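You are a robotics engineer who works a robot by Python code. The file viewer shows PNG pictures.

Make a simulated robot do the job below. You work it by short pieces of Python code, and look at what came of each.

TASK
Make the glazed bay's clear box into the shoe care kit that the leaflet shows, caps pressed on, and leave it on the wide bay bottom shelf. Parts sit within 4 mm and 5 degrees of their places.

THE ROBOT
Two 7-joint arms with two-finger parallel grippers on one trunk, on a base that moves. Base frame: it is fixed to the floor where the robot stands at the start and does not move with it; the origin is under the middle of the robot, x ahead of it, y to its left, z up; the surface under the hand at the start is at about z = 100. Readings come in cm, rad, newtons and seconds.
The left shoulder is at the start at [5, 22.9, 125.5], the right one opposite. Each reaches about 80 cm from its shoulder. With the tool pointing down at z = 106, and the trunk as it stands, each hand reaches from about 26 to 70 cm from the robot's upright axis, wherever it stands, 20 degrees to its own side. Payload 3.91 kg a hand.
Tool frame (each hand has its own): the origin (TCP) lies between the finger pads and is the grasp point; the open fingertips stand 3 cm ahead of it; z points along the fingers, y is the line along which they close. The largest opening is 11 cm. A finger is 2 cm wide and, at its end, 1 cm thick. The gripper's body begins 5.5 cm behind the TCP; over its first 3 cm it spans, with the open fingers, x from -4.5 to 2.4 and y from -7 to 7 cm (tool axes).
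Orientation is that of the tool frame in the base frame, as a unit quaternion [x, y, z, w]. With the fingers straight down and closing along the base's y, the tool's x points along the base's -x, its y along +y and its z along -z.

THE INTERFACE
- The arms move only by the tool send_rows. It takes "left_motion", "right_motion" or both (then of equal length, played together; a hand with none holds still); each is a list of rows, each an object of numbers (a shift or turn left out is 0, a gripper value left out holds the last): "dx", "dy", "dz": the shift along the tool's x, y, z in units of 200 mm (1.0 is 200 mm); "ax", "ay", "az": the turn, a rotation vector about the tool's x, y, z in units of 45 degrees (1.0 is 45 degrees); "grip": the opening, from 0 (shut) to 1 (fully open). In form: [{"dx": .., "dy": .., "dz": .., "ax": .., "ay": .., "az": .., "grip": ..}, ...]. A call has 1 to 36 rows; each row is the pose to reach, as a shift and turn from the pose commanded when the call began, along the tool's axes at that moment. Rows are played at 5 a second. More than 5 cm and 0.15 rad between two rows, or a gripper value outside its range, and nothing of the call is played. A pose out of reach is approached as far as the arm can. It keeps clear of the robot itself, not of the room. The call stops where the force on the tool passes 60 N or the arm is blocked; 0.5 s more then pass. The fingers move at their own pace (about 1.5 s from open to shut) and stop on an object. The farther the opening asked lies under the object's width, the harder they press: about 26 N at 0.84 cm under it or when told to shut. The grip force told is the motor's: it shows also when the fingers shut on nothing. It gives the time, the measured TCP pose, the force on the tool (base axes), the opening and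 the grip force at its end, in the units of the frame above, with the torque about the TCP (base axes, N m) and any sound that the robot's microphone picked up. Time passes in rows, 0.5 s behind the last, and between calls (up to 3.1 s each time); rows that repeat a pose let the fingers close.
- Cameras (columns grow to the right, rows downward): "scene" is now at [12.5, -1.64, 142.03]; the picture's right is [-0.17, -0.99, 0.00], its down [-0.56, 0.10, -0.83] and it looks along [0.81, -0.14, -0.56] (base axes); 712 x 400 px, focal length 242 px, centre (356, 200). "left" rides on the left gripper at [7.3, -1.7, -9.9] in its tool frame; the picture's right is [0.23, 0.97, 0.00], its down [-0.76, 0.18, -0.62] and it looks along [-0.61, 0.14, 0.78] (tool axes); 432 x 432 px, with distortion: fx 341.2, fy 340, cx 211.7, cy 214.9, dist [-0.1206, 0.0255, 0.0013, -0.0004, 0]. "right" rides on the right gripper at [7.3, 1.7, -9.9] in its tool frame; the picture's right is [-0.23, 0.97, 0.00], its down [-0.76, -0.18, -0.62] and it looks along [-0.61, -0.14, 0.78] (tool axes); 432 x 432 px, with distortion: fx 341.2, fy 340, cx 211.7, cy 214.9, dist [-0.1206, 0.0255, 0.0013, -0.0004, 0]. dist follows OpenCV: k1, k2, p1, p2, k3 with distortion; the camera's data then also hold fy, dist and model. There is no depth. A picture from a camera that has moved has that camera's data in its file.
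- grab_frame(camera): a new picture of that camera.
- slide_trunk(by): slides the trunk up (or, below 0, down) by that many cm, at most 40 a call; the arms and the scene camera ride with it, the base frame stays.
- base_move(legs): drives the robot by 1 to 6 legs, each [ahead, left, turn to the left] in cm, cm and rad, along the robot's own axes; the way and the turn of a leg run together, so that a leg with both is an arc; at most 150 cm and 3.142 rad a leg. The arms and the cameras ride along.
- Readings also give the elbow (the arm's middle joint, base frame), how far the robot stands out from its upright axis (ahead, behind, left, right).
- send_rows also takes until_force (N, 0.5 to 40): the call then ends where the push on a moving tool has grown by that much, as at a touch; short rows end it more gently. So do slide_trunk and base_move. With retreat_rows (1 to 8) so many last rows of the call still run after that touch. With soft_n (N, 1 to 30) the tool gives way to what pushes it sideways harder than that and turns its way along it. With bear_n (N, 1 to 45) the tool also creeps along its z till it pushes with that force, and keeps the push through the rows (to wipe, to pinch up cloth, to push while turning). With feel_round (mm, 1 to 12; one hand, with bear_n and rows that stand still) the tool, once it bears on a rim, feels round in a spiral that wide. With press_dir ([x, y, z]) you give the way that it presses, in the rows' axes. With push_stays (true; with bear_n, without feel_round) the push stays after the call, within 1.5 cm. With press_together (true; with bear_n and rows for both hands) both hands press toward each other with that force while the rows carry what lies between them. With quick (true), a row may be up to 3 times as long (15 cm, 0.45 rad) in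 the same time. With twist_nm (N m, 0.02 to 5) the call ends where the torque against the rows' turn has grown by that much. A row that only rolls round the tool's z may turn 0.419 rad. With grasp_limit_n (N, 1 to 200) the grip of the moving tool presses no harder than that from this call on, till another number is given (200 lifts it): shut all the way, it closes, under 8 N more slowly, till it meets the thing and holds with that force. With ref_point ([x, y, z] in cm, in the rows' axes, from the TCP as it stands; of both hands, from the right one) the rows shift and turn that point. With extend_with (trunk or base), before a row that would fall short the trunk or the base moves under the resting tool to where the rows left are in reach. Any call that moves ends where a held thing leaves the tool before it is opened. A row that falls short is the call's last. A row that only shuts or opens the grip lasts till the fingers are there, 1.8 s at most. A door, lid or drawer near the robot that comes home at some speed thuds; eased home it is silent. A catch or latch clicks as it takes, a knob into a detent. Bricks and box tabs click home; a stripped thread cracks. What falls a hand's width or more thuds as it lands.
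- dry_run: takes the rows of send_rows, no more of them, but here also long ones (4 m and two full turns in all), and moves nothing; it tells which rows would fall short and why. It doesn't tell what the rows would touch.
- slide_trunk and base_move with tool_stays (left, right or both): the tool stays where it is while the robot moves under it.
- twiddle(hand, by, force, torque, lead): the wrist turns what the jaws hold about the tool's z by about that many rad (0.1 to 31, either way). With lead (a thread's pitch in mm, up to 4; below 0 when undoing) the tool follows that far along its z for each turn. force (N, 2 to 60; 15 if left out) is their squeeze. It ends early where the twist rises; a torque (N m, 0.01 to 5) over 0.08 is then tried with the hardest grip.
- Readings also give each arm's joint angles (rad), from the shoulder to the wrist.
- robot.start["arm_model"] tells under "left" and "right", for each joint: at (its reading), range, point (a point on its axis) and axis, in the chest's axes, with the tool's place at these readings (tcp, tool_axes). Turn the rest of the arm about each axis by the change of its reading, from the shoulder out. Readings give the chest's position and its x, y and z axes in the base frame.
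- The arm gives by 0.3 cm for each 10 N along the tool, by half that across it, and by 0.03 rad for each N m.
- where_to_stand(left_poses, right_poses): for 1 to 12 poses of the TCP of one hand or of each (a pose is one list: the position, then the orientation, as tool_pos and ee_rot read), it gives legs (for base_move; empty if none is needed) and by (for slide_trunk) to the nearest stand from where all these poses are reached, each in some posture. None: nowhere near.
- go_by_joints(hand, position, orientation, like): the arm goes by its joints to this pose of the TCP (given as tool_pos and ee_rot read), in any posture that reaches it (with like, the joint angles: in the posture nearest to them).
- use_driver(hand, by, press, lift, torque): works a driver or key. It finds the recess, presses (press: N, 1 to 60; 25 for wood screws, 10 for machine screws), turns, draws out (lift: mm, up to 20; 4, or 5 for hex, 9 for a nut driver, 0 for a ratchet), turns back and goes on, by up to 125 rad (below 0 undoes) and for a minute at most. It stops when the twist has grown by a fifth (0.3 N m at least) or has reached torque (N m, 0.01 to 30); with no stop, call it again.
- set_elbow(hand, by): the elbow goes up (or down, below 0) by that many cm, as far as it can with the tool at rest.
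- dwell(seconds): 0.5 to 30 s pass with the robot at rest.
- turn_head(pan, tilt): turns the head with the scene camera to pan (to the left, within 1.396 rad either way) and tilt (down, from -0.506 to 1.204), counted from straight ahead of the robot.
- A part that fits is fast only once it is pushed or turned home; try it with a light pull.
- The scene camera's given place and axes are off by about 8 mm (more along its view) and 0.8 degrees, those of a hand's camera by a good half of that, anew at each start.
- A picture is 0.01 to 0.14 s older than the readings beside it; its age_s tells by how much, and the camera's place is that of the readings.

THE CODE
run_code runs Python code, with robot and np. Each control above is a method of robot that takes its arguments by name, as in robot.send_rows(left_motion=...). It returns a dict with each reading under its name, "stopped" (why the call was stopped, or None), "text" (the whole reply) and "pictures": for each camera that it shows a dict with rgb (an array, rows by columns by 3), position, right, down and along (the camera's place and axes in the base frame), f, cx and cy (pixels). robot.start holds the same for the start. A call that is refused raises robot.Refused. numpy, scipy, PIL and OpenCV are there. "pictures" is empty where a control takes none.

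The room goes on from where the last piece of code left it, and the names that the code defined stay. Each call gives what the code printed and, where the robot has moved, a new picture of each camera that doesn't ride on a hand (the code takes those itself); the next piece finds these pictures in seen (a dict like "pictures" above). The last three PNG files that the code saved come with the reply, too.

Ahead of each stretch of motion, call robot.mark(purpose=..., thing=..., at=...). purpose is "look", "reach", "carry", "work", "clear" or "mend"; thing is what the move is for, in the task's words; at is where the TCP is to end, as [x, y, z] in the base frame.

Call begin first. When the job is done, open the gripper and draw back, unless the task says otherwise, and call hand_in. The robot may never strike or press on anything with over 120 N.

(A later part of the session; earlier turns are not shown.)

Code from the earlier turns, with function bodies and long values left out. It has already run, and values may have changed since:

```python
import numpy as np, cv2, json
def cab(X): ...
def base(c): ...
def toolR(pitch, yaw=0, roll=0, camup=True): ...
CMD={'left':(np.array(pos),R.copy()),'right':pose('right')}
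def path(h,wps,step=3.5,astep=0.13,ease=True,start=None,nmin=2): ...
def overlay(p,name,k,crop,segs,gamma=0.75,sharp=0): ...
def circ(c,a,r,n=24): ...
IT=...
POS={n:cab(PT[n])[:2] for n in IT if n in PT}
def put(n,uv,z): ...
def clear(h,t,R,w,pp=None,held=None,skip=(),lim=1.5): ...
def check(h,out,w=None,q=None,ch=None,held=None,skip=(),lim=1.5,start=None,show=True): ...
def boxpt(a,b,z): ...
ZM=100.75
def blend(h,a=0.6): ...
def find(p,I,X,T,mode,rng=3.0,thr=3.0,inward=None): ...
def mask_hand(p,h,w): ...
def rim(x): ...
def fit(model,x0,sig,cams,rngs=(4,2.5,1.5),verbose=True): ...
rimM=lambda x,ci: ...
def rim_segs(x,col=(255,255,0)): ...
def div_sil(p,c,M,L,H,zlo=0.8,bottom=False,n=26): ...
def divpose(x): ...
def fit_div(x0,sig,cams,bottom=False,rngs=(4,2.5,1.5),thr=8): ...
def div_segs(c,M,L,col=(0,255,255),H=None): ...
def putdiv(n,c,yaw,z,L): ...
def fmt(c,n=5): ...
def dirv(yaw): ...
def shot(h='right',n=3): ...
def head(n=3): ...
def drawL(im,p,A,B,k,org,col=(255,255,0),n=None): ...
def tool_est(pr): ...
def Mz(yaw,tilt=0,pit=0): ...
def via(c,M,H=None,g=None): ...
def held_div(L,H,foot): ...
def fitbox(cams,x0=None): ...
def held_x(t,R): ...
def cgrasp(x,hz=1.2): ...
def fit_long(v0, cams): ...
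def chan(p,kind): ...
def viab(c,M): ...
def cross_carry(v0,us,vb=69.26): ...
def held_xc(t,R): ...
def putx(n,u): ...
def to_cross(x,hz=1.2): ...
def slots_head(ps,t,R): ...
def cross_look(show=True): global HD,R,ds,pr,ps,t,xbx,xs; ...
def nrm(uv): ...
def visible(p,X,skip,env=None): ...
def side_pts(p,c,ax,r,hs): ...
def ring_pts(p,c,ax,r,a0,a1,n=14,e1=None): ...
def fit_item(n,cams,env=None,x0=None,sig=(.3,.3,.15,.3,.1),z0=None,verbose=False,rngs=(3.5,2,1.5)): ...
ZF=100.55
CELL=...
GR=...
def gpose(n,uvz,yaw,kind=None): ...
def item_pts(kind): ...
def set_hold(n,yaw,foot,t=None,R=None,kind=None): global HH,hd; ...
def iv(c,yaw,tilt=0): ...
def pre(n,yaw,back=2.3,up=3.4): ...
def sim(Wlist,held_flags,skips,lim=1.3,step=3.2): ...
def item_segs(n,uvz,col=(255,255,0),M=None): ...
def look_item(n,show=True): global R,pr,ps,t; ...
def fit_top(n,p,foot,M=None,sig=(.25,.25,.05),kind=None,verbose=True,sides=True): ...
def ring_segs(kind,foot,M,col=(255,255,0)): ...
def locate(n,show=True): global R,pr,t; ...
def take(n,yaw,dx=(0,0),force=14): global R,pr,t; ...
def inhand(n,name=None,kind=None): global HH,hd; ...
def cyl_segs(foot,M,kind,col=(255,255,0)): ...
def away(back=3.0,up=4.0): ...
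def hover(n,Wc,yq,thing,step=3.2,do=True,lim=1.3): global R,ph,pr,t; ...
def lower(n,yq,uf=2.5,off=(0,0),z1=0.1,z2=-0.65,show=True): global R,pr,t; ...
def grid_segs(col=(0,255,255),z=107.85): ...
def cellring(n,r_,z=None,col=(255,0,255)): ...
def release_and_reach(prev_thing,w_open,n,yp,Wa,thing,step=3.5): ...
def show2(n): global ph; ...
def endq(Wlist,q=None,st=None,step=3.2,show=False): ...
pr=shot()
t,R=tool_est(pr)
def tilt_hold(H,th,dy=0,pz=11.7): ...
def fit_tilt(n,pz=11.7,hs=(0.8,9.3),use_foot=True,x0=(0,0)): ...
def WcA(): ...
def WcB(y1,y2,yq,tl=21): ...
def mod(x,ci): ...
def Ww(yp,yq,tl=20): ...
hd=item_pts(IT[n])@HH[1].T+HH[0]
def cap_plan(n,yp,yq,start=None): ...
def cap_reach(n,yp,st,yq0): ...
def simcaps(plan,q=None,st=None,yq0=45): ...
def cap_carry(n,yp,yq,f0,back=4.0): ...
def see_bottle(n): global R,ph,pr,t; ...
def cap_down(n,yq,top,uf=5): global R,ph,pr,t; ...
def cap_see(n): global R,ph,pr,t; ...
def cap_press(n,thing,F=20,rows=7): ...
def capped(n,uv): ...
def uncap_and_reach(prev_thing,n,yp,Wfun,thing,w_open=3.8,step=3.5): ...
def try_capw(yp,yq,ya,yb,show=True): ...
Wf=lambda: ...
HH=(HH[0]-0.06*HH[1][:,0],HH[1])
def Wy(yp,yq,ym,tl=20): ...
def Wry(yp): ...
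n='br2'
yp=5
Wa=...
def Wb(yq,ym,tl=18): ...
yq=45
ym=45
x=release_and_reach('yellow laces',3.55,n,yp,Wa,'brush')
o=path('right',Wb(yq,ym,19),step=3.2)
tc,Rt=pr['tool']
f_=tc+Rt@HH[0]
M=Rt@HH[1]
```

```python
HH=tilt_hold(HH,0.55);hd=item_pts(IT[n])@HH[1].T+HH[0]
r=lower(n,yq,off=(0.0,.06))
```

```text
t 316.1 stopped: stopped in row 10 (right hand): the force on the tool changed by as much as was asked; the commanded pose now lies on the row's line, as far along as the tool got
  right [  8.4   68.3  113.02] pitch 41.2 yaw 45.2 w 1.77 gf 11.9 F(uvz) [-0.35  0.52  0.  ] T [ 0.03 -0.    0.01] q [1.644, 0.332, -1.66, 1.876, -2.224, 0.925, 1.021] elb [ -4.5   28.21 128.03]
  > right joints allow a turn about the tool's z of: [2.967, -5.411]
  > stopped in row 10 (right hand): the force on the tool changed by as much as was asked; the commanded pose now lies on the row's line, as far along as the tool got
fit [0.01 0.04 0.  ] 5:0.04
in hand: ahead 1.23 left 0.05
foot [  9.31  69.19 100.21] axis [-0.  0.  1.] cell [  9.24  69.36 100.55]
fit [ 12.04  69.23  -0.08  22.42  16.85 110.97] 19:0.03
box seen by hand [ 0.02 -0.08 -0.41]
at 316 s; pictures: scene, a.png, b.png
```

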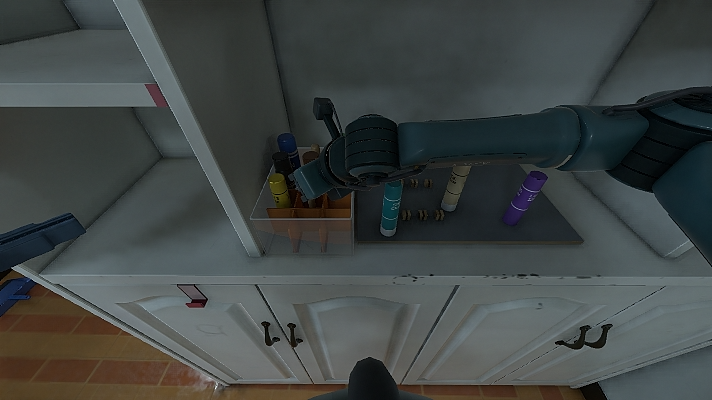

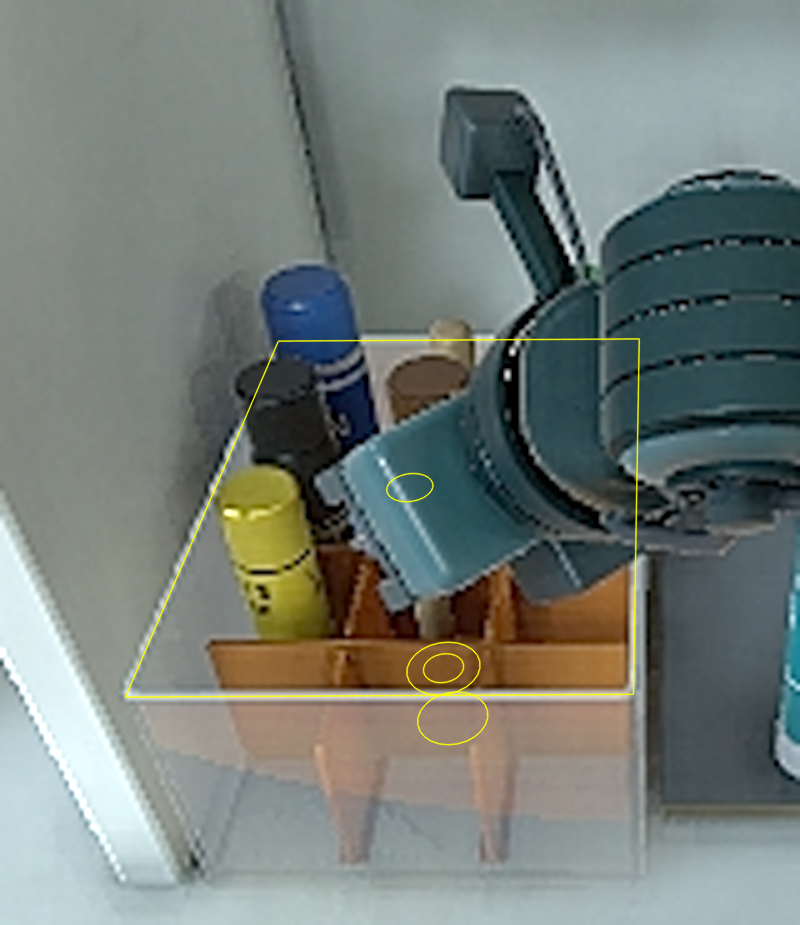

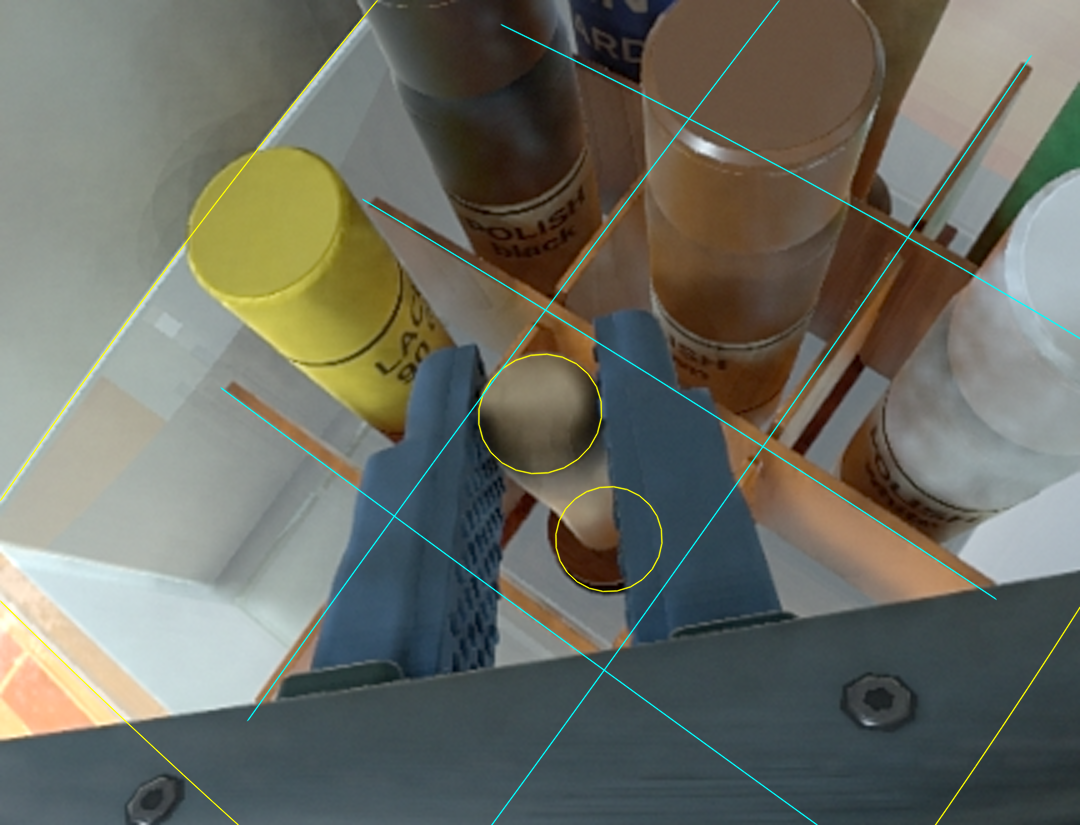

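```python
put('br2',[9.3,69.25],100.3);CMD['right']=(t,R)
n='purple';f0=np.array([*POS[n],ZM]);cell=boxpt(*CELL[n],ZF)
def Wrp(yp): return [away(2.3,3.9),([7.5,56,119.6],toolR(42,50),2.6),([7.5,42,119.8],toolR(42,(50+yp)/2),4.4),(pre(n,yp)[0]+[0,2,1.6],toolR(42,yp)),pre(n,yp)[:2]]
def Wp(yp,yq,tl=19): return [iv(f0+[-.1,.2,2.5],yp),iv([8.3,33,106],yp,3),iv([8.8,42,109.5],(2*yp+yq)/3,9),iv([11.8,51,112.2],(yp+2*yq)/3,tl-2),iv([11.2,57,112.7],yq,tl),iv([9.5,61.3,112.7],yq,tl+1),iv([9.2,64.2,112.1],yq,tl-2),iv([9.25,64.1,109.8],yq,7),iv(cell+[0,.1,7.8],yq,1)]
for yp,yq in ((35,40),(45,55),(55,65),(60,72)):
    set_hold(n,yp,f0);print('---',yp,yq)
    sim([Wrp(yp),[gpose(n,f0,yp)],Wp(yp,yq),[iv(cell-[0,0,.35],yq)]],[0,0,2.85,3.55],[['br2'],[n],[n,'mat'],[n,'counter','L1','L2','x2','x1',('held','box')]])
```

```text
--- 35 40
16 rows, ik err 0.02 q end [ 1.74  1.58 -1.6   2.02 -1.35  0.88 -0.22] elb [-32.76   5.48 126.3 ] q4 1.90..2.16 q5 -2.20..-1.35 q6 0.87..0.98 q7 -0.22..1.02
    
3 rows, ik err 0.02 q end [ 1.68  1.52 -1.66  2.   -1.42  0.76 -0.19] elb [-30.67   5.66 126.31] q4 2.00..2.02 q5 -1.42..-1.36 q6 0.76..0.86 q7 -0.21..-0.19
    
16 rows, ik err 0.02 q end [ 1.8   0.49 -1.55  1.98 -2.01  1.05  0.98] elb [ -6.88  23.67 132.62] q4 1.98..2.31 q5 -2.39..-1.40 q6 0.75..1.05 q7 -0.18..1.21
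    cam-shelf 0.9@9, held-box 1.0@15, held-x1 1.1@15, held-x2 1.3@15
4 rows, ik err 0.01 q end [ 1.66  0.48 -1.65  2.   -2.23  0.98  1.06] elb [ -6.12  23.84 128.33] q4 1.99..2.01 q5 -2.23..-2.03 q6 0.98..1.04 q7 0.99..1.06
    fing-box 0.4@3, fing-white 1.0@3
--- 45 55
17 rows, ik err 0.02 q end [ 1.7   1.55 -1.56  1.9  -1.13  0.94 -0.53] elb [-31.64   5.56 126.44] q4 1.90..2.13 q5 -2.21..-1.13 q6 0.85..0.98 q7 -0.53..1.02
    
3 rows, ik err 0.02 q end [ 1.64  1.49 -1.62  1.89 -1.17  0.83 -0.53] elb [-29.81   5.78 126.3 ] q4 1.89..1.90 q5 -1.17..-1.14 q6 0.83..0.93 q7 -0.53..-0.53
    
16 rows, ik err 0.02 q end [ 1.82  0.56 -1.59  1.92 -1.74  0.83  0.56] elb [ -7.92  21.73 132.82] q4 1.89..2.19 q5 -2.06..-1.17 q6 0.53..0.88 q7 -0.51..0.75
    cam-shelf 0.9@9, held-box 1.0@15, held-x1 1.1@15
4 rows, ik err 0.01 q end [ 1.68  0.55 -1.69  1.94 -1.97  0.74  0.65] elb [ -7.11  21.94 128.94] q4 1.93..1.94 q5 -1.97..-1.76 q6 0.74..0.82 q7 0.57..0.65
    body-teal 0.5@3, fing-white 0.6@3, fing-box 0.8@3
--- 55 65
17 rows, ik err 0.02 q end [ 1.65  1.49 -1.52  1.77 -0.97  1.06 -0.8 ] elb [-29.86   5.77 126.53] q4 1.77..2.10 q5 -2.21..-0.97 q6 0.84..1.06 q7 -0.80..1.02
    
3 rows, ik err 0.01 q end [ 1.59  1.44 -1.57  1.78 -1.    0.94 -0.81] elb [-28.37   6.03 126.2 ] q4 1.77..1.78 q5 -1.00..-0.98 q6 0.94..1.04 q7 -0.81..-0.80
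    
16 rows, ik err 0.02 q end [ 1.88  0.57 -1.69  1.85 -1.44  0.71  0.19] elb [ -8.54  21.34 134.2 ] q4 1.78..2.06 q5 -1.58..-1.00 q6 0.43..0.99 q7 -0.79..0.24
    cam-shelf 0.9@9, held-box 1.0@15, held-x1 1.1@15, held-x2 1.3@15
4 rows, ik err 0.01 q end [ 1.77  0.56 -1.8   1.87 -1.64  0.58  0.27] elb [ -7.53  21.74 131.07] q4 1.85..1.87 q5 -1.64..-1.46 q6 0.58..0.69 q7 0.19..0.27
    body-teal 0.5@3, fing-white 0.7@3, fing-box 1.1@3
--- 60 72
17 rows, ik err 0.02 q end [ 1.63  1.45 -1.5   1.7  -0.92  1.13 -0.91] elb [-28.77   5.96 126.53] q4 1.70..2.09 q5 -2.21..-0.92 q6 0.84..1.13 q7 -0.91..1.02
    
3 rows, ik err 0.01 q end [ 1.57  1.41 -1.54  1.71 -0.93  1.01 -0.92] elb [-27.48   6.22 126.11] q4 1.70..1.71 q5 -0.93..-0.92 q6 1.01..1.11 q7 -0.92..-0.91
    
16 rows, ik err 0.02 q end [ 1.89  0.57 -1.71  1.78 -1.23  0.7  -0.1 ] elb [ -8.53  21.41 134.31] q4 1.72..1.96 q5 -1.23..-0.94 q6 0.49..1.05 q7 -0.90..-0.10
    cam-shelf 0.9@9, held-box 1.0@15, held-x1 1.1@15, held-x2 1.3@15
4 rows, ik err 0.01 q end [ 1.78  0.56 -1.82  1.81 -1.37  0.56 -0.07] elb [ -7.54  21.82 131.36] q4 1.79..1.81 q5 -1.37..-1.24 q6 0.56..0.68 q7 -0.10..-0.07
    body-teal 0.5@3, fing-white 0.6@3, fing-box 1.2@3
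at 316 s; pictures: none, as the robot has not moved
```

```python
GR['lace']=(42,1.2,13.6,3.0)
for yq in (36,40,44,48):
    T_,R_=gpose(n,cell-[0,0,.35],yq);print(yq,{k:round(float(v),2) for k,v in clear('right',base(T_),R_,3.5,None,None,[n],1.6).items()})
yp=35;yq=42;set_hold(n,yp,f0)
def Wp(yp,yq,tl=21): return [iv(f0+[-.1,.2,2.5],yp),iv([8.3,33,106],yp,3),iv([9.3,42,109.3],(2*yp+yq)/3,10),iv([11.9,51,111.6],(yp+2*yq)/3,tl-1),iv([11.4,57,112.6],yq,tl+1),iv([9.5,61.3,112.7],yq,tl+1),iv([9.2,64.2,112.1],yq,tl-2),iv([9.25,64.1,109.8],yq,7),iv(cell+[0,.1,7.8],yq,1)]
sim([Wrp(yp),[gpose(n,f0,yp)],Wp(yp,yq),[iv(cell-[0,0,.35],yq)]],[0,0,2.85,3.5],[['br2'],[n],[n,'mat'],[n,'counter','L1','L2','x2','x1',('held','box')]],lim=1.6)
```

```text
36 {'fing-box': 0.44, 'fing-white': 1.14}
40 {'fing-box': 0.53, 'fing-white': 0.98}
44 {'fing-box': 0.63, 'fing-white': 0.85}
48 {'fing-box': 0.75, 'fing-white': 0.75, 'body-teal': 1.16}
16 rows, ik err 0.02 q end [ 1.74  1.58 -1.6   2.02 -1.35  0.88 -0.21] elb [-32.74   5.48 126.31] q4 1.90..2.16 q5 -2.20..-1.35 q6 0.87..0.98 q7 -0.21..1.02
    
3 rows, ik err 0.02 q end [ 1.68  1.52 -1.65  2.   -1.41  0.77 -0.19] elb [-30.67   5.66 126.32] q4 2.00..2.02 q5 -1.41..-1.36 q6 0.77..0.86 q7 -0.21..-0.19
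    
16 rows, ik err 0.02 q end [ 1.8   0.5  -1.54  1.98 -1.98  1.02  0.92] elb [ -7.02  23.34 132.55] q4 1.98..2.32 q5 -2.43..-1.40 q6 0.67..1.02 q7 -0.18..1.17
    held-box 1.0@15, held-x1 1.1@15, held-x2 1.3@15, cam-shelf 1.3@13, held-L2 1.4@15, held-counter 1.4@0, held-teal 1.4@9
4 rows, ik err 0.01 q end [ 1.65  0.5  -1.65  2.   -2.2   0.96  1.01] elb [ -6.28  23.49 128.29] q4 1.98..2.00 q5 -2.20..-2.00 q6 0.96..1.02 q7 0.93..1.01
    fing-box 0.6@3, fing-white 0.9@3
at 316 s; pictures: none, as the robot has not moved
```

```python
x=release_and_reach('brush',2.6,n,yp,Wrp(yp),'purple laces')
```

```text
t 320.0 stopped: None
  right [  6.53  24.58 117.58] pitch 42.1 yaw 35.2 w 4.36 gf 0.0 F(uvz) [ 0.42 -0.4  -0.3 ] T [ 0.    0.   -0.02] q [1.66, 1.583, -1.515, 2.021, -1.342, 0.88, -0.218] elb [-32.62   5.41 126.17]
  > right joints allow a turn about the tool's z of: [3.142, -2.793]
fit [0.1  0.   0.03] 34:0.18
at 320 s; pictures: scene, a.png, b.png
```

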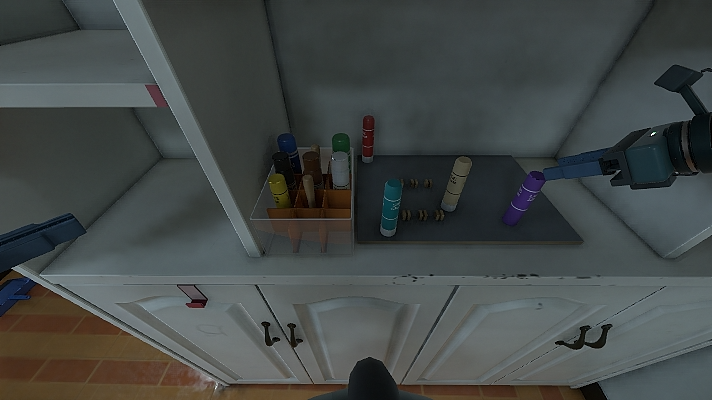

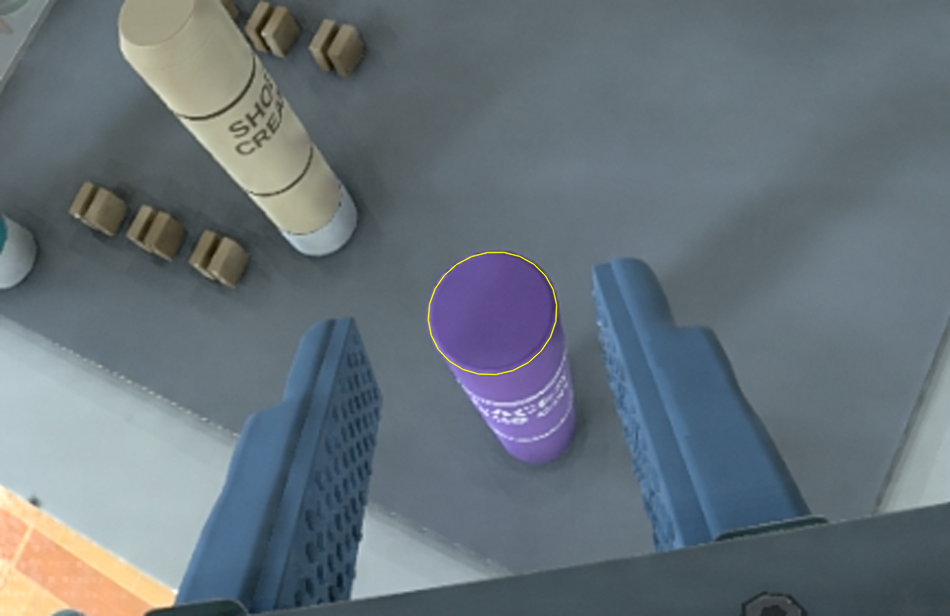

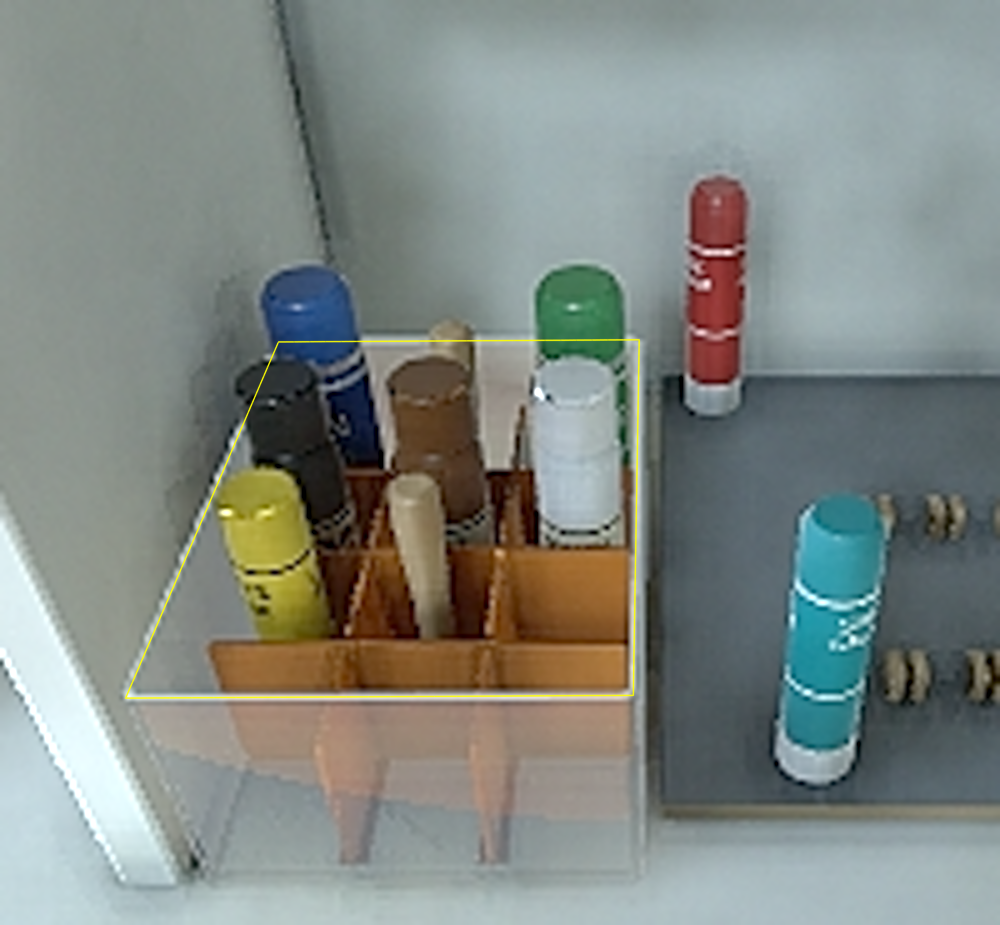

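```python
take(n,yp,x[:2]*.8,force=18)
print(cab(t))
overlay(pr,'a.png',4,(120,100,340,290),cyl_segs(t+R@HH[0],R@HH[1],IT[n]))
o=path('right',Wp(yp,yq),step=3.1);q=check('right',o,held=hd,lim=1.6)
```

```text
t 322.1 stopped: None
  right [  8.52  25.78 114.45] pitch 42.2 yaw 35.2 w 2.82 gf 16.6 F(uvz) [-0.21 -0.37  0.  ] T [ 0.   -0.01  0.  ] q [1.592, 1.513, -1.557, 1.99, -1.412, 0.778, -0.188] elb [-30.38   5.59 126.07]
  > right joints allow a turn about the tool's z of: [3.142, -2.793]
fit [-0.02 -0.07  0.03] 17:0.05
in hand: ahead 1.19 left 0.01
[  8.53  25.81 114.39]
16 rows, ik err 0.02 q end [ 1.74  0.5  -1.48  1.97 -1.99  1.07  0.89] elb [ -6.75  23.45 131.07] q4 1.97..2.32 q5 -2.41..-1.40 q6 0.70..1.07 q7 -0.18..1.13
    held-mat 0.9@0, held-box 1.0@15, held-x1 1.1@15, cam-shelf 1.3@13, held-x2 1.3@15, held-L2 1.4@15, held-counter 1.4@0, held-teal 1.4@9
at 322 s; pictures: scene, b.png, a.png
```

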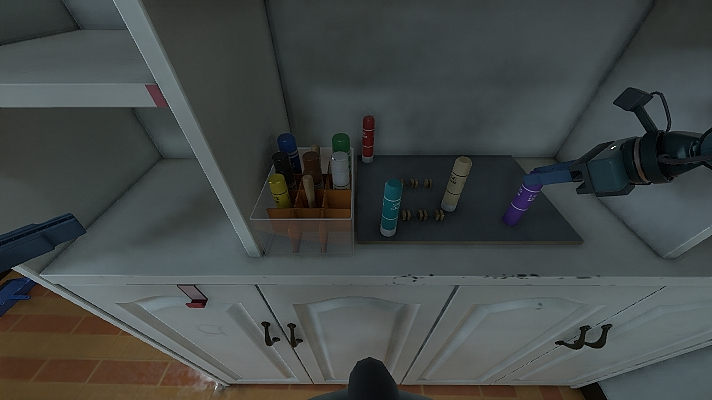

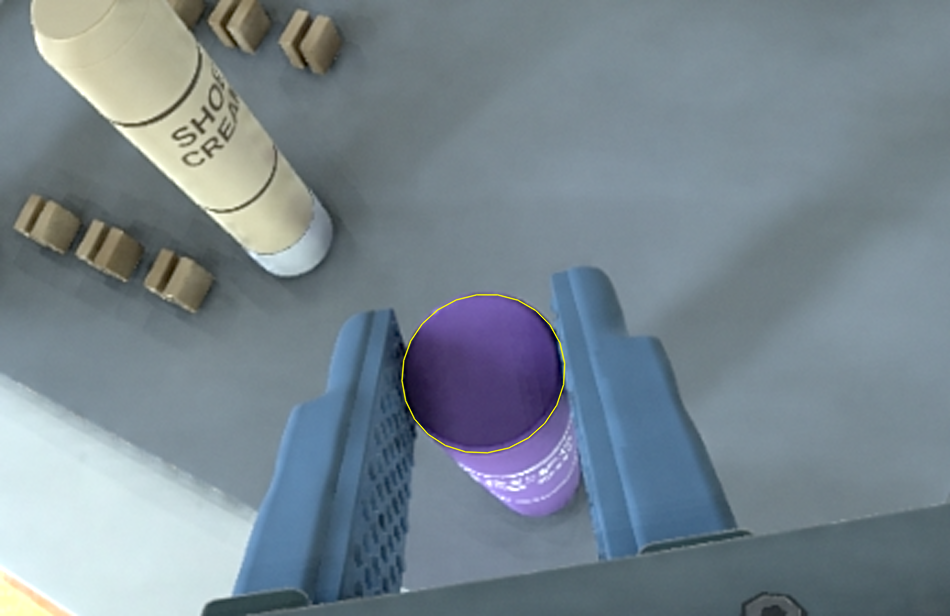

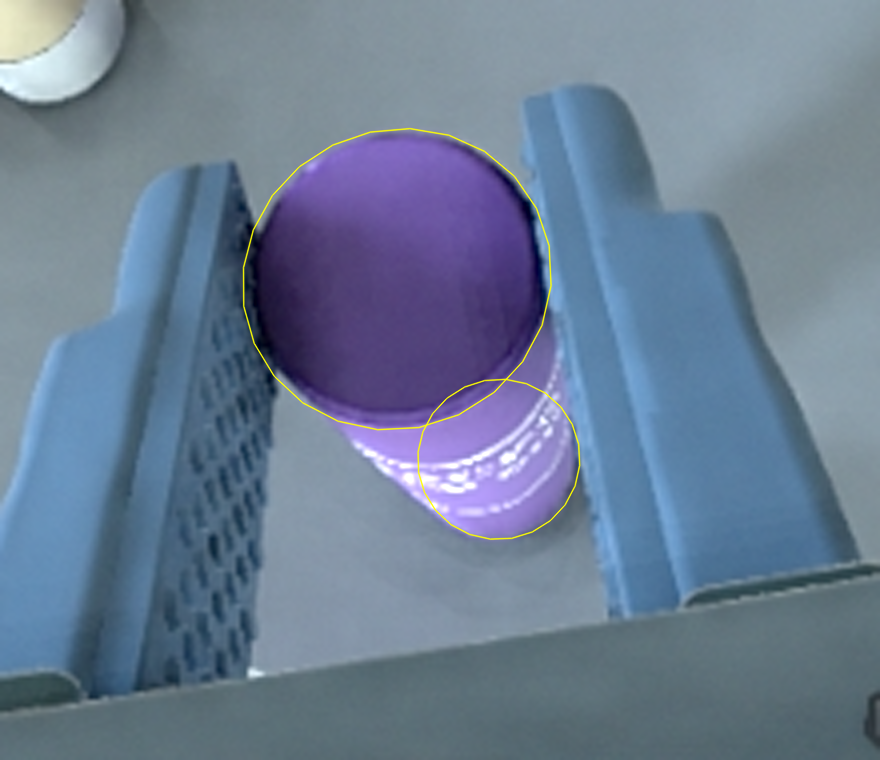

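```python
hover(n,Wp(yp,yq),yq,'purple laces',step=3.0)
xs=fit_tilt(n,use_foot=False,x0=(.3,0),hs=(.8,7))
```

```text
17 rows, ik err 0.02 q end [ 1.74  0.5  -1.48  1.97 -1.99  1.07  0.89] elb [ -6.74  23.45 131.06] q4 1.97..2.31 q5 -2.41..-1.40 q6 0.69..1.07 q7 -0.18..1.12
    held-mat 0.8@0, held-box 1.0@16, held-x1 1.1@16, cam-shelf 1.3@13, held-x2 1.3@16
t 326.0 stopped: None
  right [  8.04  62.59 121.87] pitch 41.1 yaw 41.8 w 2.82 gf 16.9 F(uvz) [-0.34  0.11 -0.5 ] T [0.02 0.02 0.  ] q [1.796, 0.501, -1.538, 1.977, -1.979, 1.03, 0.925] elb [ -6.77  23.37 132.49]
  > right joints allow a turn about the tool's z of: [2.967, -5.411]
fit [-0.03  0.01  0.01] 17:0.08
in hand: ahead 1.16 left 0.02
foot [  9.18  63.57 108.3 ] axis [-0.02 -0.01  1.  ] cell [  9.27  63.48 100.55]
fit [ 11.95  69.26  -0.04  22.42  16.79 110.97] 52:0.08
box seen by hand [-0.07 -0.05 -0.37]
fit [-0.7   0.02] 30:0.23
at 326 s; pictures: scene, a.png, b.png
```

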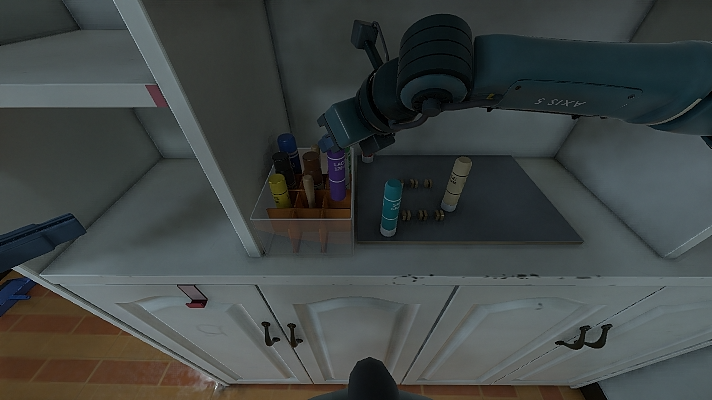

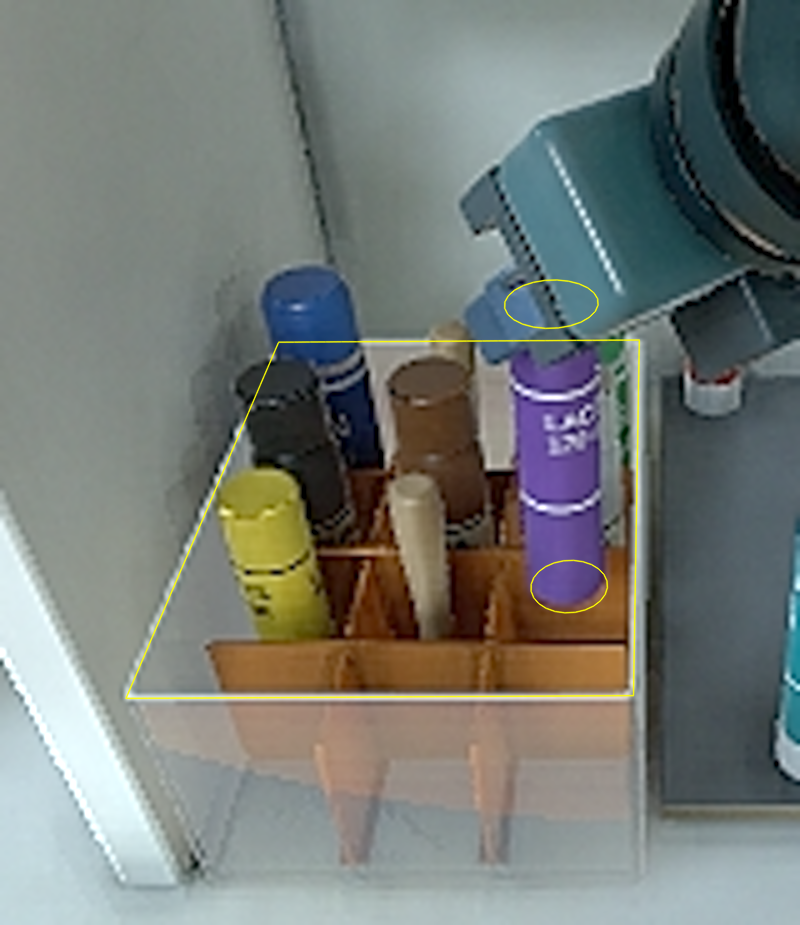

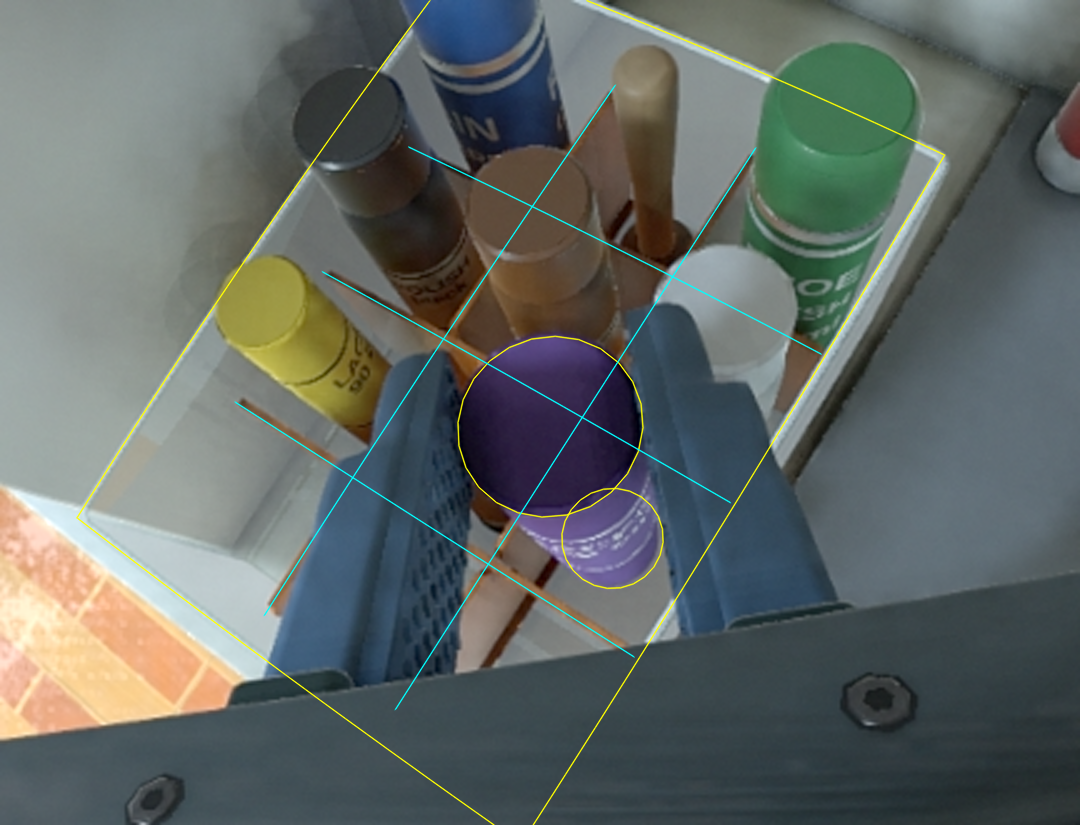

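```python
r=lower(n,yq,off=(-0.02,.0))
```

```text
t 330.5 stopped: stopped in row 10 (right hand): the force on the tool changed by as much as was asked; the commanded pose now lies on the row's line, as far along as the tool got
  right [  8.43  62.73 113.96] pitch 42.2 yaw 41.8 w 2.82 gf 16.3 F(uvz) [-0.47 -1.27  0.6 ] T [-0.02  0.01 -0.01] q [1.648, 0.496, -1.634, 1.995, -2.194, 0.965, 1.002] elb [ -6.02  23.75 128.08]
  > right joints allow a turn about the tool's z of: [2.967, -5.411]
  > stopped in row 10 (right hand): the force on the tool changed by as much as was asked; the commanded pose now lies on the row's line, as far along as the tool got
fit [ 0.01 -0.01  0.01] 17:0.20
in hand: ahead 1.17 left 0.01
foot [  9.32  63.46 100.27] axis [-0.  0.  1.] cell [  9.25  63.48 100.55]
fit [ 12.04  69.3    0.01  22.42  16.85 110.97] 21:0.06
box seen by hand [ 0.02 -0.01 -0.32]
at 330 s; pictures: scene, a.png, b.png
```

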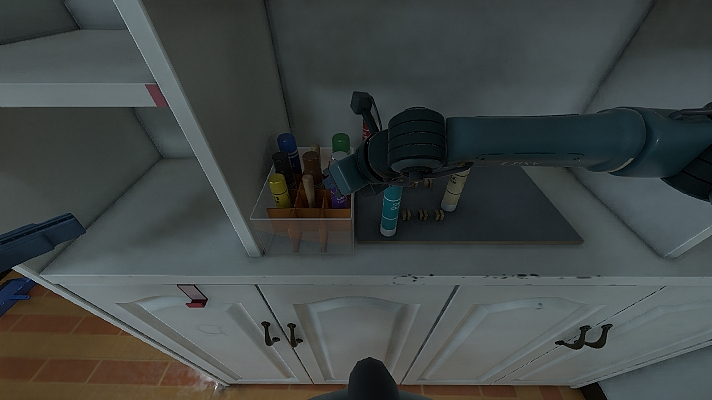

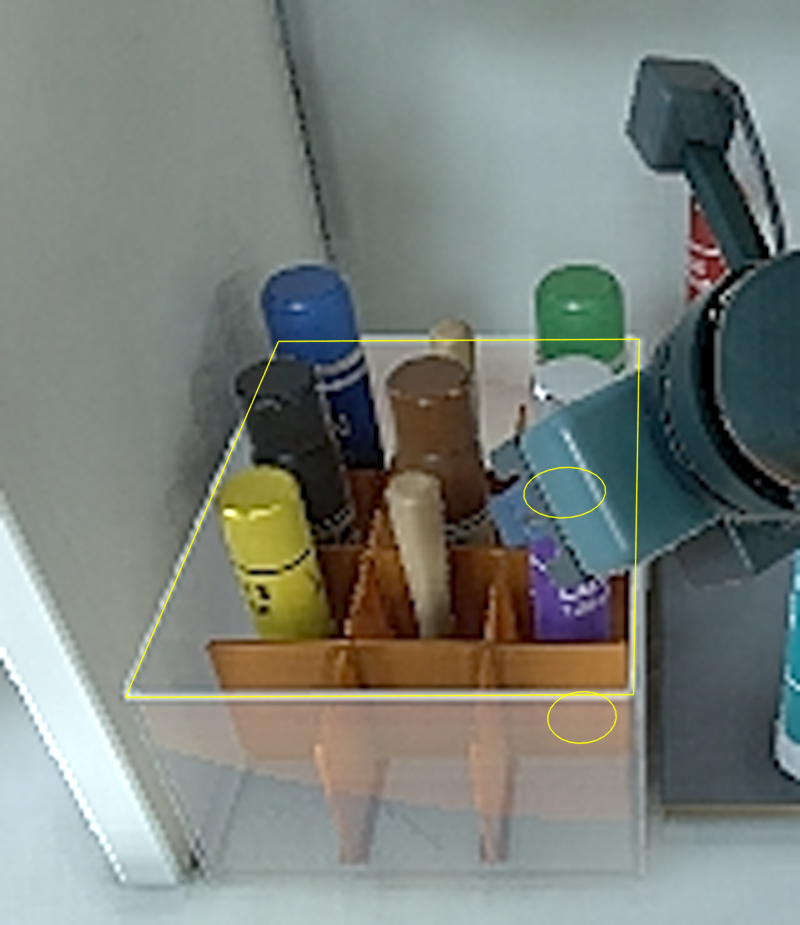

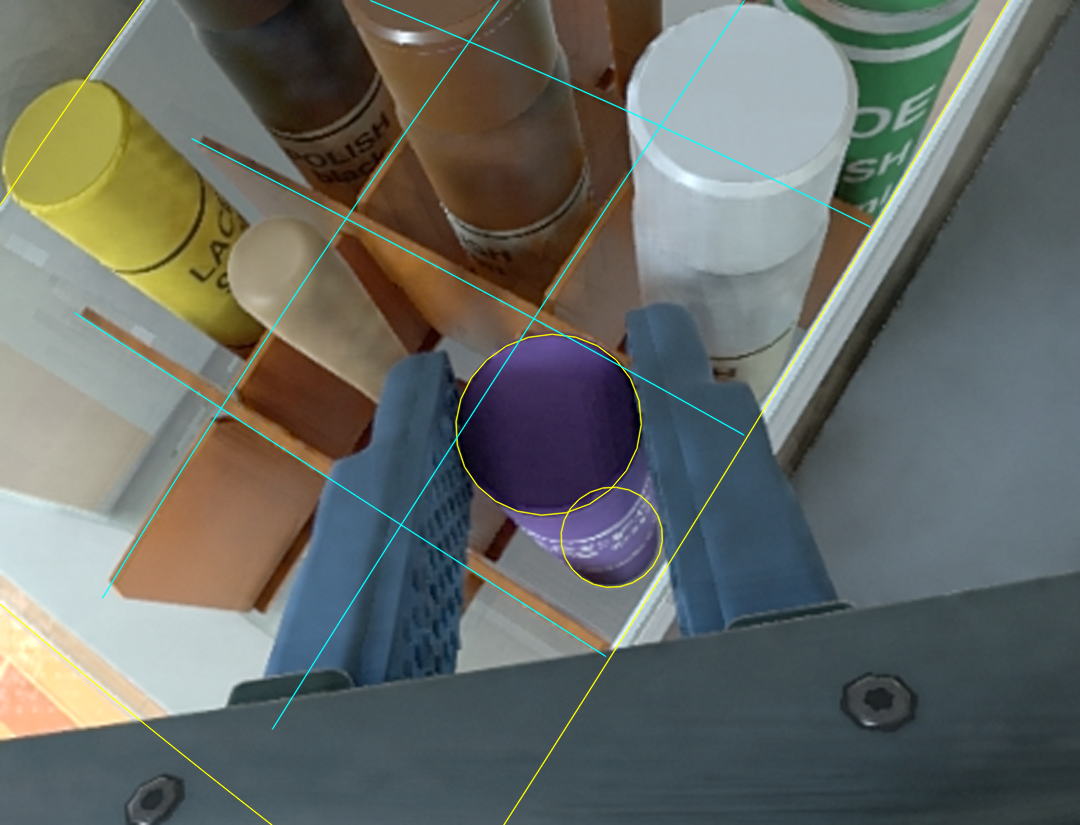

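```python
put('purple',[9.3,63.47],100.3);CMD['right']=(t,R)
GR['tube']=(42,1.45,13.85,3.1)
n='red';f0=np.array([*POS[n],ZM]);cell=boxpt(*CELL[n],ZF);yq=76
def Wrr(yp,ya): return [away(2.3,3.9),([12,57,120],toolR(41,ya),3.5),([21,55.5,119.8],toolR(41,(ya+yp)/2),4.4),(pre(n,yp)[0]+[-2,0,1.0],toolR(42,yp+1)),pre(n,yp)[:2]]
def Wr(yp,y1,y2,tl=20): return [iv(f0+[-.7,-.1,2.5],yp),iv([27,55.5,105.5],yp+5,2),iv([19,55.5,108],y1,7),iv([11.5,57.3,111],(y1+y2)/2,tl-4),iv([5.6,58.6,112.6],y2,tl),iv([3.9,62,112.7],(y2+yq)/2,tl+1),iv([3.8,66,111.9],yq-2,tl-3),iv([3.75,71,109.4],yq,7),iv(cell+[0,0,7.8],yq,1)]
for yp,ya,y1,y2 in ((6,40,25,60),(6,40,40,70),(6,25,15,50),(15,40,35,65)):
    set_hold(n,yp,f0);print('---',yp,ya,y1,y2)
    sim([Wrr(yp,ya),[gpose(n,f0,yp)],Wr(yp,y1,y2),[iv(cell-[0,0,.35],yq)]],[0,0,3.05,3.7],[['purple'],[n],[n,'mat'],[n,'counter','L1','L2','x2','x1',('held','box')]],lim=1.5)
```

```text
--- 6 40 25 60
11 rows, ik err 0.01 q end [ 1.7   0.21 -1.64  1.14 -2.12  1.06  1.01] elb [ -3.99  32.13 129.92] q4 1.14..2.07 q5 -2.17..-1.96 q6 0.95..1.08 q7 0.80..1.03
    fing-box 1.3@0
3 rows, ik err 0.02 q end [ 1.64  0.14 -1.66  1.   -2.13  0.97  0.96] elb [ -3.58  34.1  127.91] q4 1.00..1.12 q5 -2.13..-2.12 q6 0.97..1.05 q7 0.96..1.00
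    fing-back 1.1@2
19 rows, ik err 0.01 q end [ 1.88  0.28 -1.64  1.75 -1.43  0.69  0.21] elb [ -5.52  29.94 135.07] q4 1.01..2.30 q5 -2.20..-1.43 q6 0.44..1.06 q7 0.08..1.07
    held-teal 0.7@10, held-L1 0.7@17, held-box 0.9@18, cam-shelf 0.9@10, held-x1 1.3@18, held-counter 1.4@0, fing-back 1.4@0
4 rows, ik err 0.01 q end [ 1.78  0.25 -1.77  1.77 -1.62  0.57  0.29] elb [ -4.55  30.69 131.9 ] q4 1.75..1.77 q5 -1.62..-1.45 q6 0.57..0.68 q7 0.21..0.29
    fing-box 0.3@3, fing-yellow 1.1@3, fing-partL 1.4@3
--- 6 40 40 70
11 rows, ik err 0.01 q end [ 1.7   0.21 -1.64  1.14 -2.12  1.06  1.01] elb [ -3.99  32.13 129.92] q4 1.14..2.07 q5 -2.17..-1.96 q6 0.95..1.08 q7 0.80..1.03
    fing-box 1.3@0
3 rows, ik err 0.02 q end [ 1.64  0.14 -1.66  1.   -2.13  0.97  0.96] elb [ -3.58  34.1  127.91] q4 1.00..1.12 q5 -2.13..-2.12 q6 0.97..1.05 q7 0.96..1.00
    fing-back 1.1@2
20 rows, ik err 0.01 q end [ 1.83  0.28 -1.59  1.75 -1.47  0.74  0.21] elb [ -5.18  29.89 133.85] q4 1.01..2.17 q5 -2.15..-1.25 q6 0.51..1.06 q7 -0.19..1.05
    held-L1 0.7@18, held-teal 0.7@11, held-box 0.9@19, cam-shelf 0.9@11, held-x1 1.3@19, held-counter 1.4@0, fing-back 1.4@0
4 rows, ik err 0.01 q end [ 1.73  0.26 -1.72  1.77 -1.66  0.62  0.29] elb [ -4.35  30.44 130.46] q4 1.75..1.77 q5 -1.66..-1.49 q6 0.62..0.72 q7 0.22..0.29
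    fing-box 0.3@3, fing-yellow 1.1@3, fing-partL 1.4@3
--- 6 25 15 50
11 rows, ik err 0.01 q end [ 1.7   0.21 -1.63  1.14 -2.13  1.07  1.01] elb [ -3.97  32.12 129.72] q4 1.14..2.07 q5 -2.17..-2.08 q6 0.98..1.14 q7 0.99..1.12
    fing-box 1.3@0
3 rows, ik err 0.02 q end [ 1.63  0.14 -1.64  1.   -2.14  0.98  0.96] elb [ -3.57  34.09 127.74] q4 1.00..1.12 q5 -2.14..-2.13 q6 0.98..1.05 q7 0.96..1.00
    fing-back 1.1@2
20 rows, ik err 0.01 q end [ 1.92  0.27 -1.69  1.75 -1.39  0.65  0.19] elb [ -5.87  30.05 136.2 ] q4 1.01..2.39 q5 -2.34..-1.39 q6 0.42..1.17 q7 0.09..1.26
    held-L1 0.7@18, held-teal 0.8@10, held-box 0.9@19, cam-shelf 1.0@14, held-x1 1.3@19, fore-shelf 1.3@19, held-counter 1.4@0, fing-back 1.4@0
4 rows, ik err 0.01 q end [ 1.83  0.24 -1.83  1.77 -1.58  0.52  0.3 ] elb [ -4.8   31.01 133.3 ] q4 1.75..1.77 q5 -1.58..-1.40 q6 0.52..0.64 q7 0.20..0.30
    fing-box 0.3@3, fing-yellow 1.1@3, fing-partL 1.4@3
--- 15 40 35 65
11 rows, ik err 0.01 q end [ 1.69  0.27 -1.62  1.17 -2.03  0.95  0.82] elb [ -4.31  30.11 129.6 ] q4 1.17..2.07 q5 -2.17..-1.96 q6 0.95..1.02 q7 0.78..1.00
    fing-box 1.3@0
3 rows, ik err 0.02 q end [ 1.63  0.2  -1.64  1.02 -2.03  0.88  0.76] elb [ -3.75  32.33 127.65] q4 1.02..1.15 q5 -2.03..-2.03 q6 0.88..0.94 q7 0.76..0.81
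    fing-back 0.7@2
19 rows, ik err 0.01 q end [ 1.84  0.28 -1.59  1.75 -1.47  0.73  0.21] elb [ -5.19  29.89 133.92] q4 1.04..2.23 q5 -2.06..-1.43 q6 0.49..0.95 q7 0.03..0.86
    held-teal 0.7@10, held-L1 0.7@17, held-box 0.9@18, cam-shelf 0.9@10, fing-back 1.0@0, held-x1 1.3@18, held-counter 1.4@0
4 rows, ik err 0.01 q end [ 1.73  0.26 -1.72  1.77 -1.66  0.62  0.29] elb [ -4.36  30.46 130.53] q4 1.75..1.77 q5 -1.66..-1.49 q6 0.62..0.72 q7 0.22..0.29
    fing-box 0.3@3, fing-yellow 1.1@3, fing-partL 1.4@3
at 330 s; pictures: none, as the robot has not moved
```

```python
GR['tube']=(42,1.45,13.95,3.1)
yp=8;ya=38;y1=38;y2=68
def Wr(yp,y1,y2,tl=22): return [iv(f0+[-.7,-.1,2.5],yp),iv([27,55.8,105.5],yp+5,2),iv([19.5,56.2,108.3],y1,8),iv([12,57.7,111.6],(y1+y2)/2,tl-2),iv([6.3,59.3,112.6],y2,tl+1),iv([3.9,62.5,112.7],(y2+yq)/2,tl+1),iv([3.8,66.3,111.8],yq-2,tl-4),iv([3.75,71,109.5],yq,7),iv(cell+[0,0,7.8],yq,1)]
set_hold(n,yp,f0)
sim([Wrr(yp,ya),[gpose(n,f0,yp)],Wr(yp,y1,y2),[iv(cell-[0,0,.35],yq)]],[0,0,3.05,3.7],[['purple'],[n],[n,'mat'],[n,'counter','L1','L2','x2','x1',('held','box')]],lim=1.5)
x=release_and_reach('purple laces',3.5,n,yp,Wrr(yp,ya),'red tube')
```

```text
11 rows, ik err 0.01 q end [ 1.7   0.22 -1.63  1.15 -2.1   1.04  0.97] elb [ -4.06  31.64 129.87] q4 1.15..2.07 q5 -2.17..-1.99 q6 0.98..1.06 q7 0.85..1.00
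    fing-box 1.3@0
3 rows, ik err 0.02 q end [ 1.64  0.16 -1.65  1.   -2.11  0.95  0.92] elb [ -3.61  33.66 127.88] q4 1.00..1.13 q5 -2.11..-2.10 q6 0.95..1.03 q7 0.92..0.96
    fing-back 1.0@2
19 rows, ik err 0.01 q end [ 1.86  0.28 -1.62  1.75 -1.45  0.71  0.21] elb [ -5.38  29.91 134.59] q4 1.02..2.20 q5 -2.13..-1.30 q6 0.44..1.04 q7 -0.16..1.02
    held-L1 0.7@17, held-box 0.9@18, cam-shelf 1.2@14, held-x1 1.3@18, held-teal 1.3@10, fing-back 1.3@0, held-counter 1.4@0
4 rows, ik err 0.01 q end [ 1.76  0.26 -1.75  1.77 -1.63  0.59  0.29] elb [ -4.47  30.57 131.33] q4 1.75..1.77 q5 -1.63..-1.46 q6 0.59..0.70 q7 0.21..0.29
    fing-box 0.4@3, fing-yellow 1.1@3, fing-partL 1.4@3
t 333.5 stopped: None
  right [ 29.44  56.5  118.  ] pitch 42.4 yaw 8.5 w 4.43 gf 0.1 F(uvz) [0.02 0.32 0.6 ] T [ 0.02 -0.02  0.  ] q [1.676, 0.223, -1.6, 1.154, -2.122, 1.047, 0.956] elb [ -4.08  31.69 129.48]
  > right joints allow a turn about the tool's z of: [2.443, -4.014]
fit [-0.06 -0.06  0.  ] 36:0.18
at 333 s; pictures: scene, a.png, b.png
```

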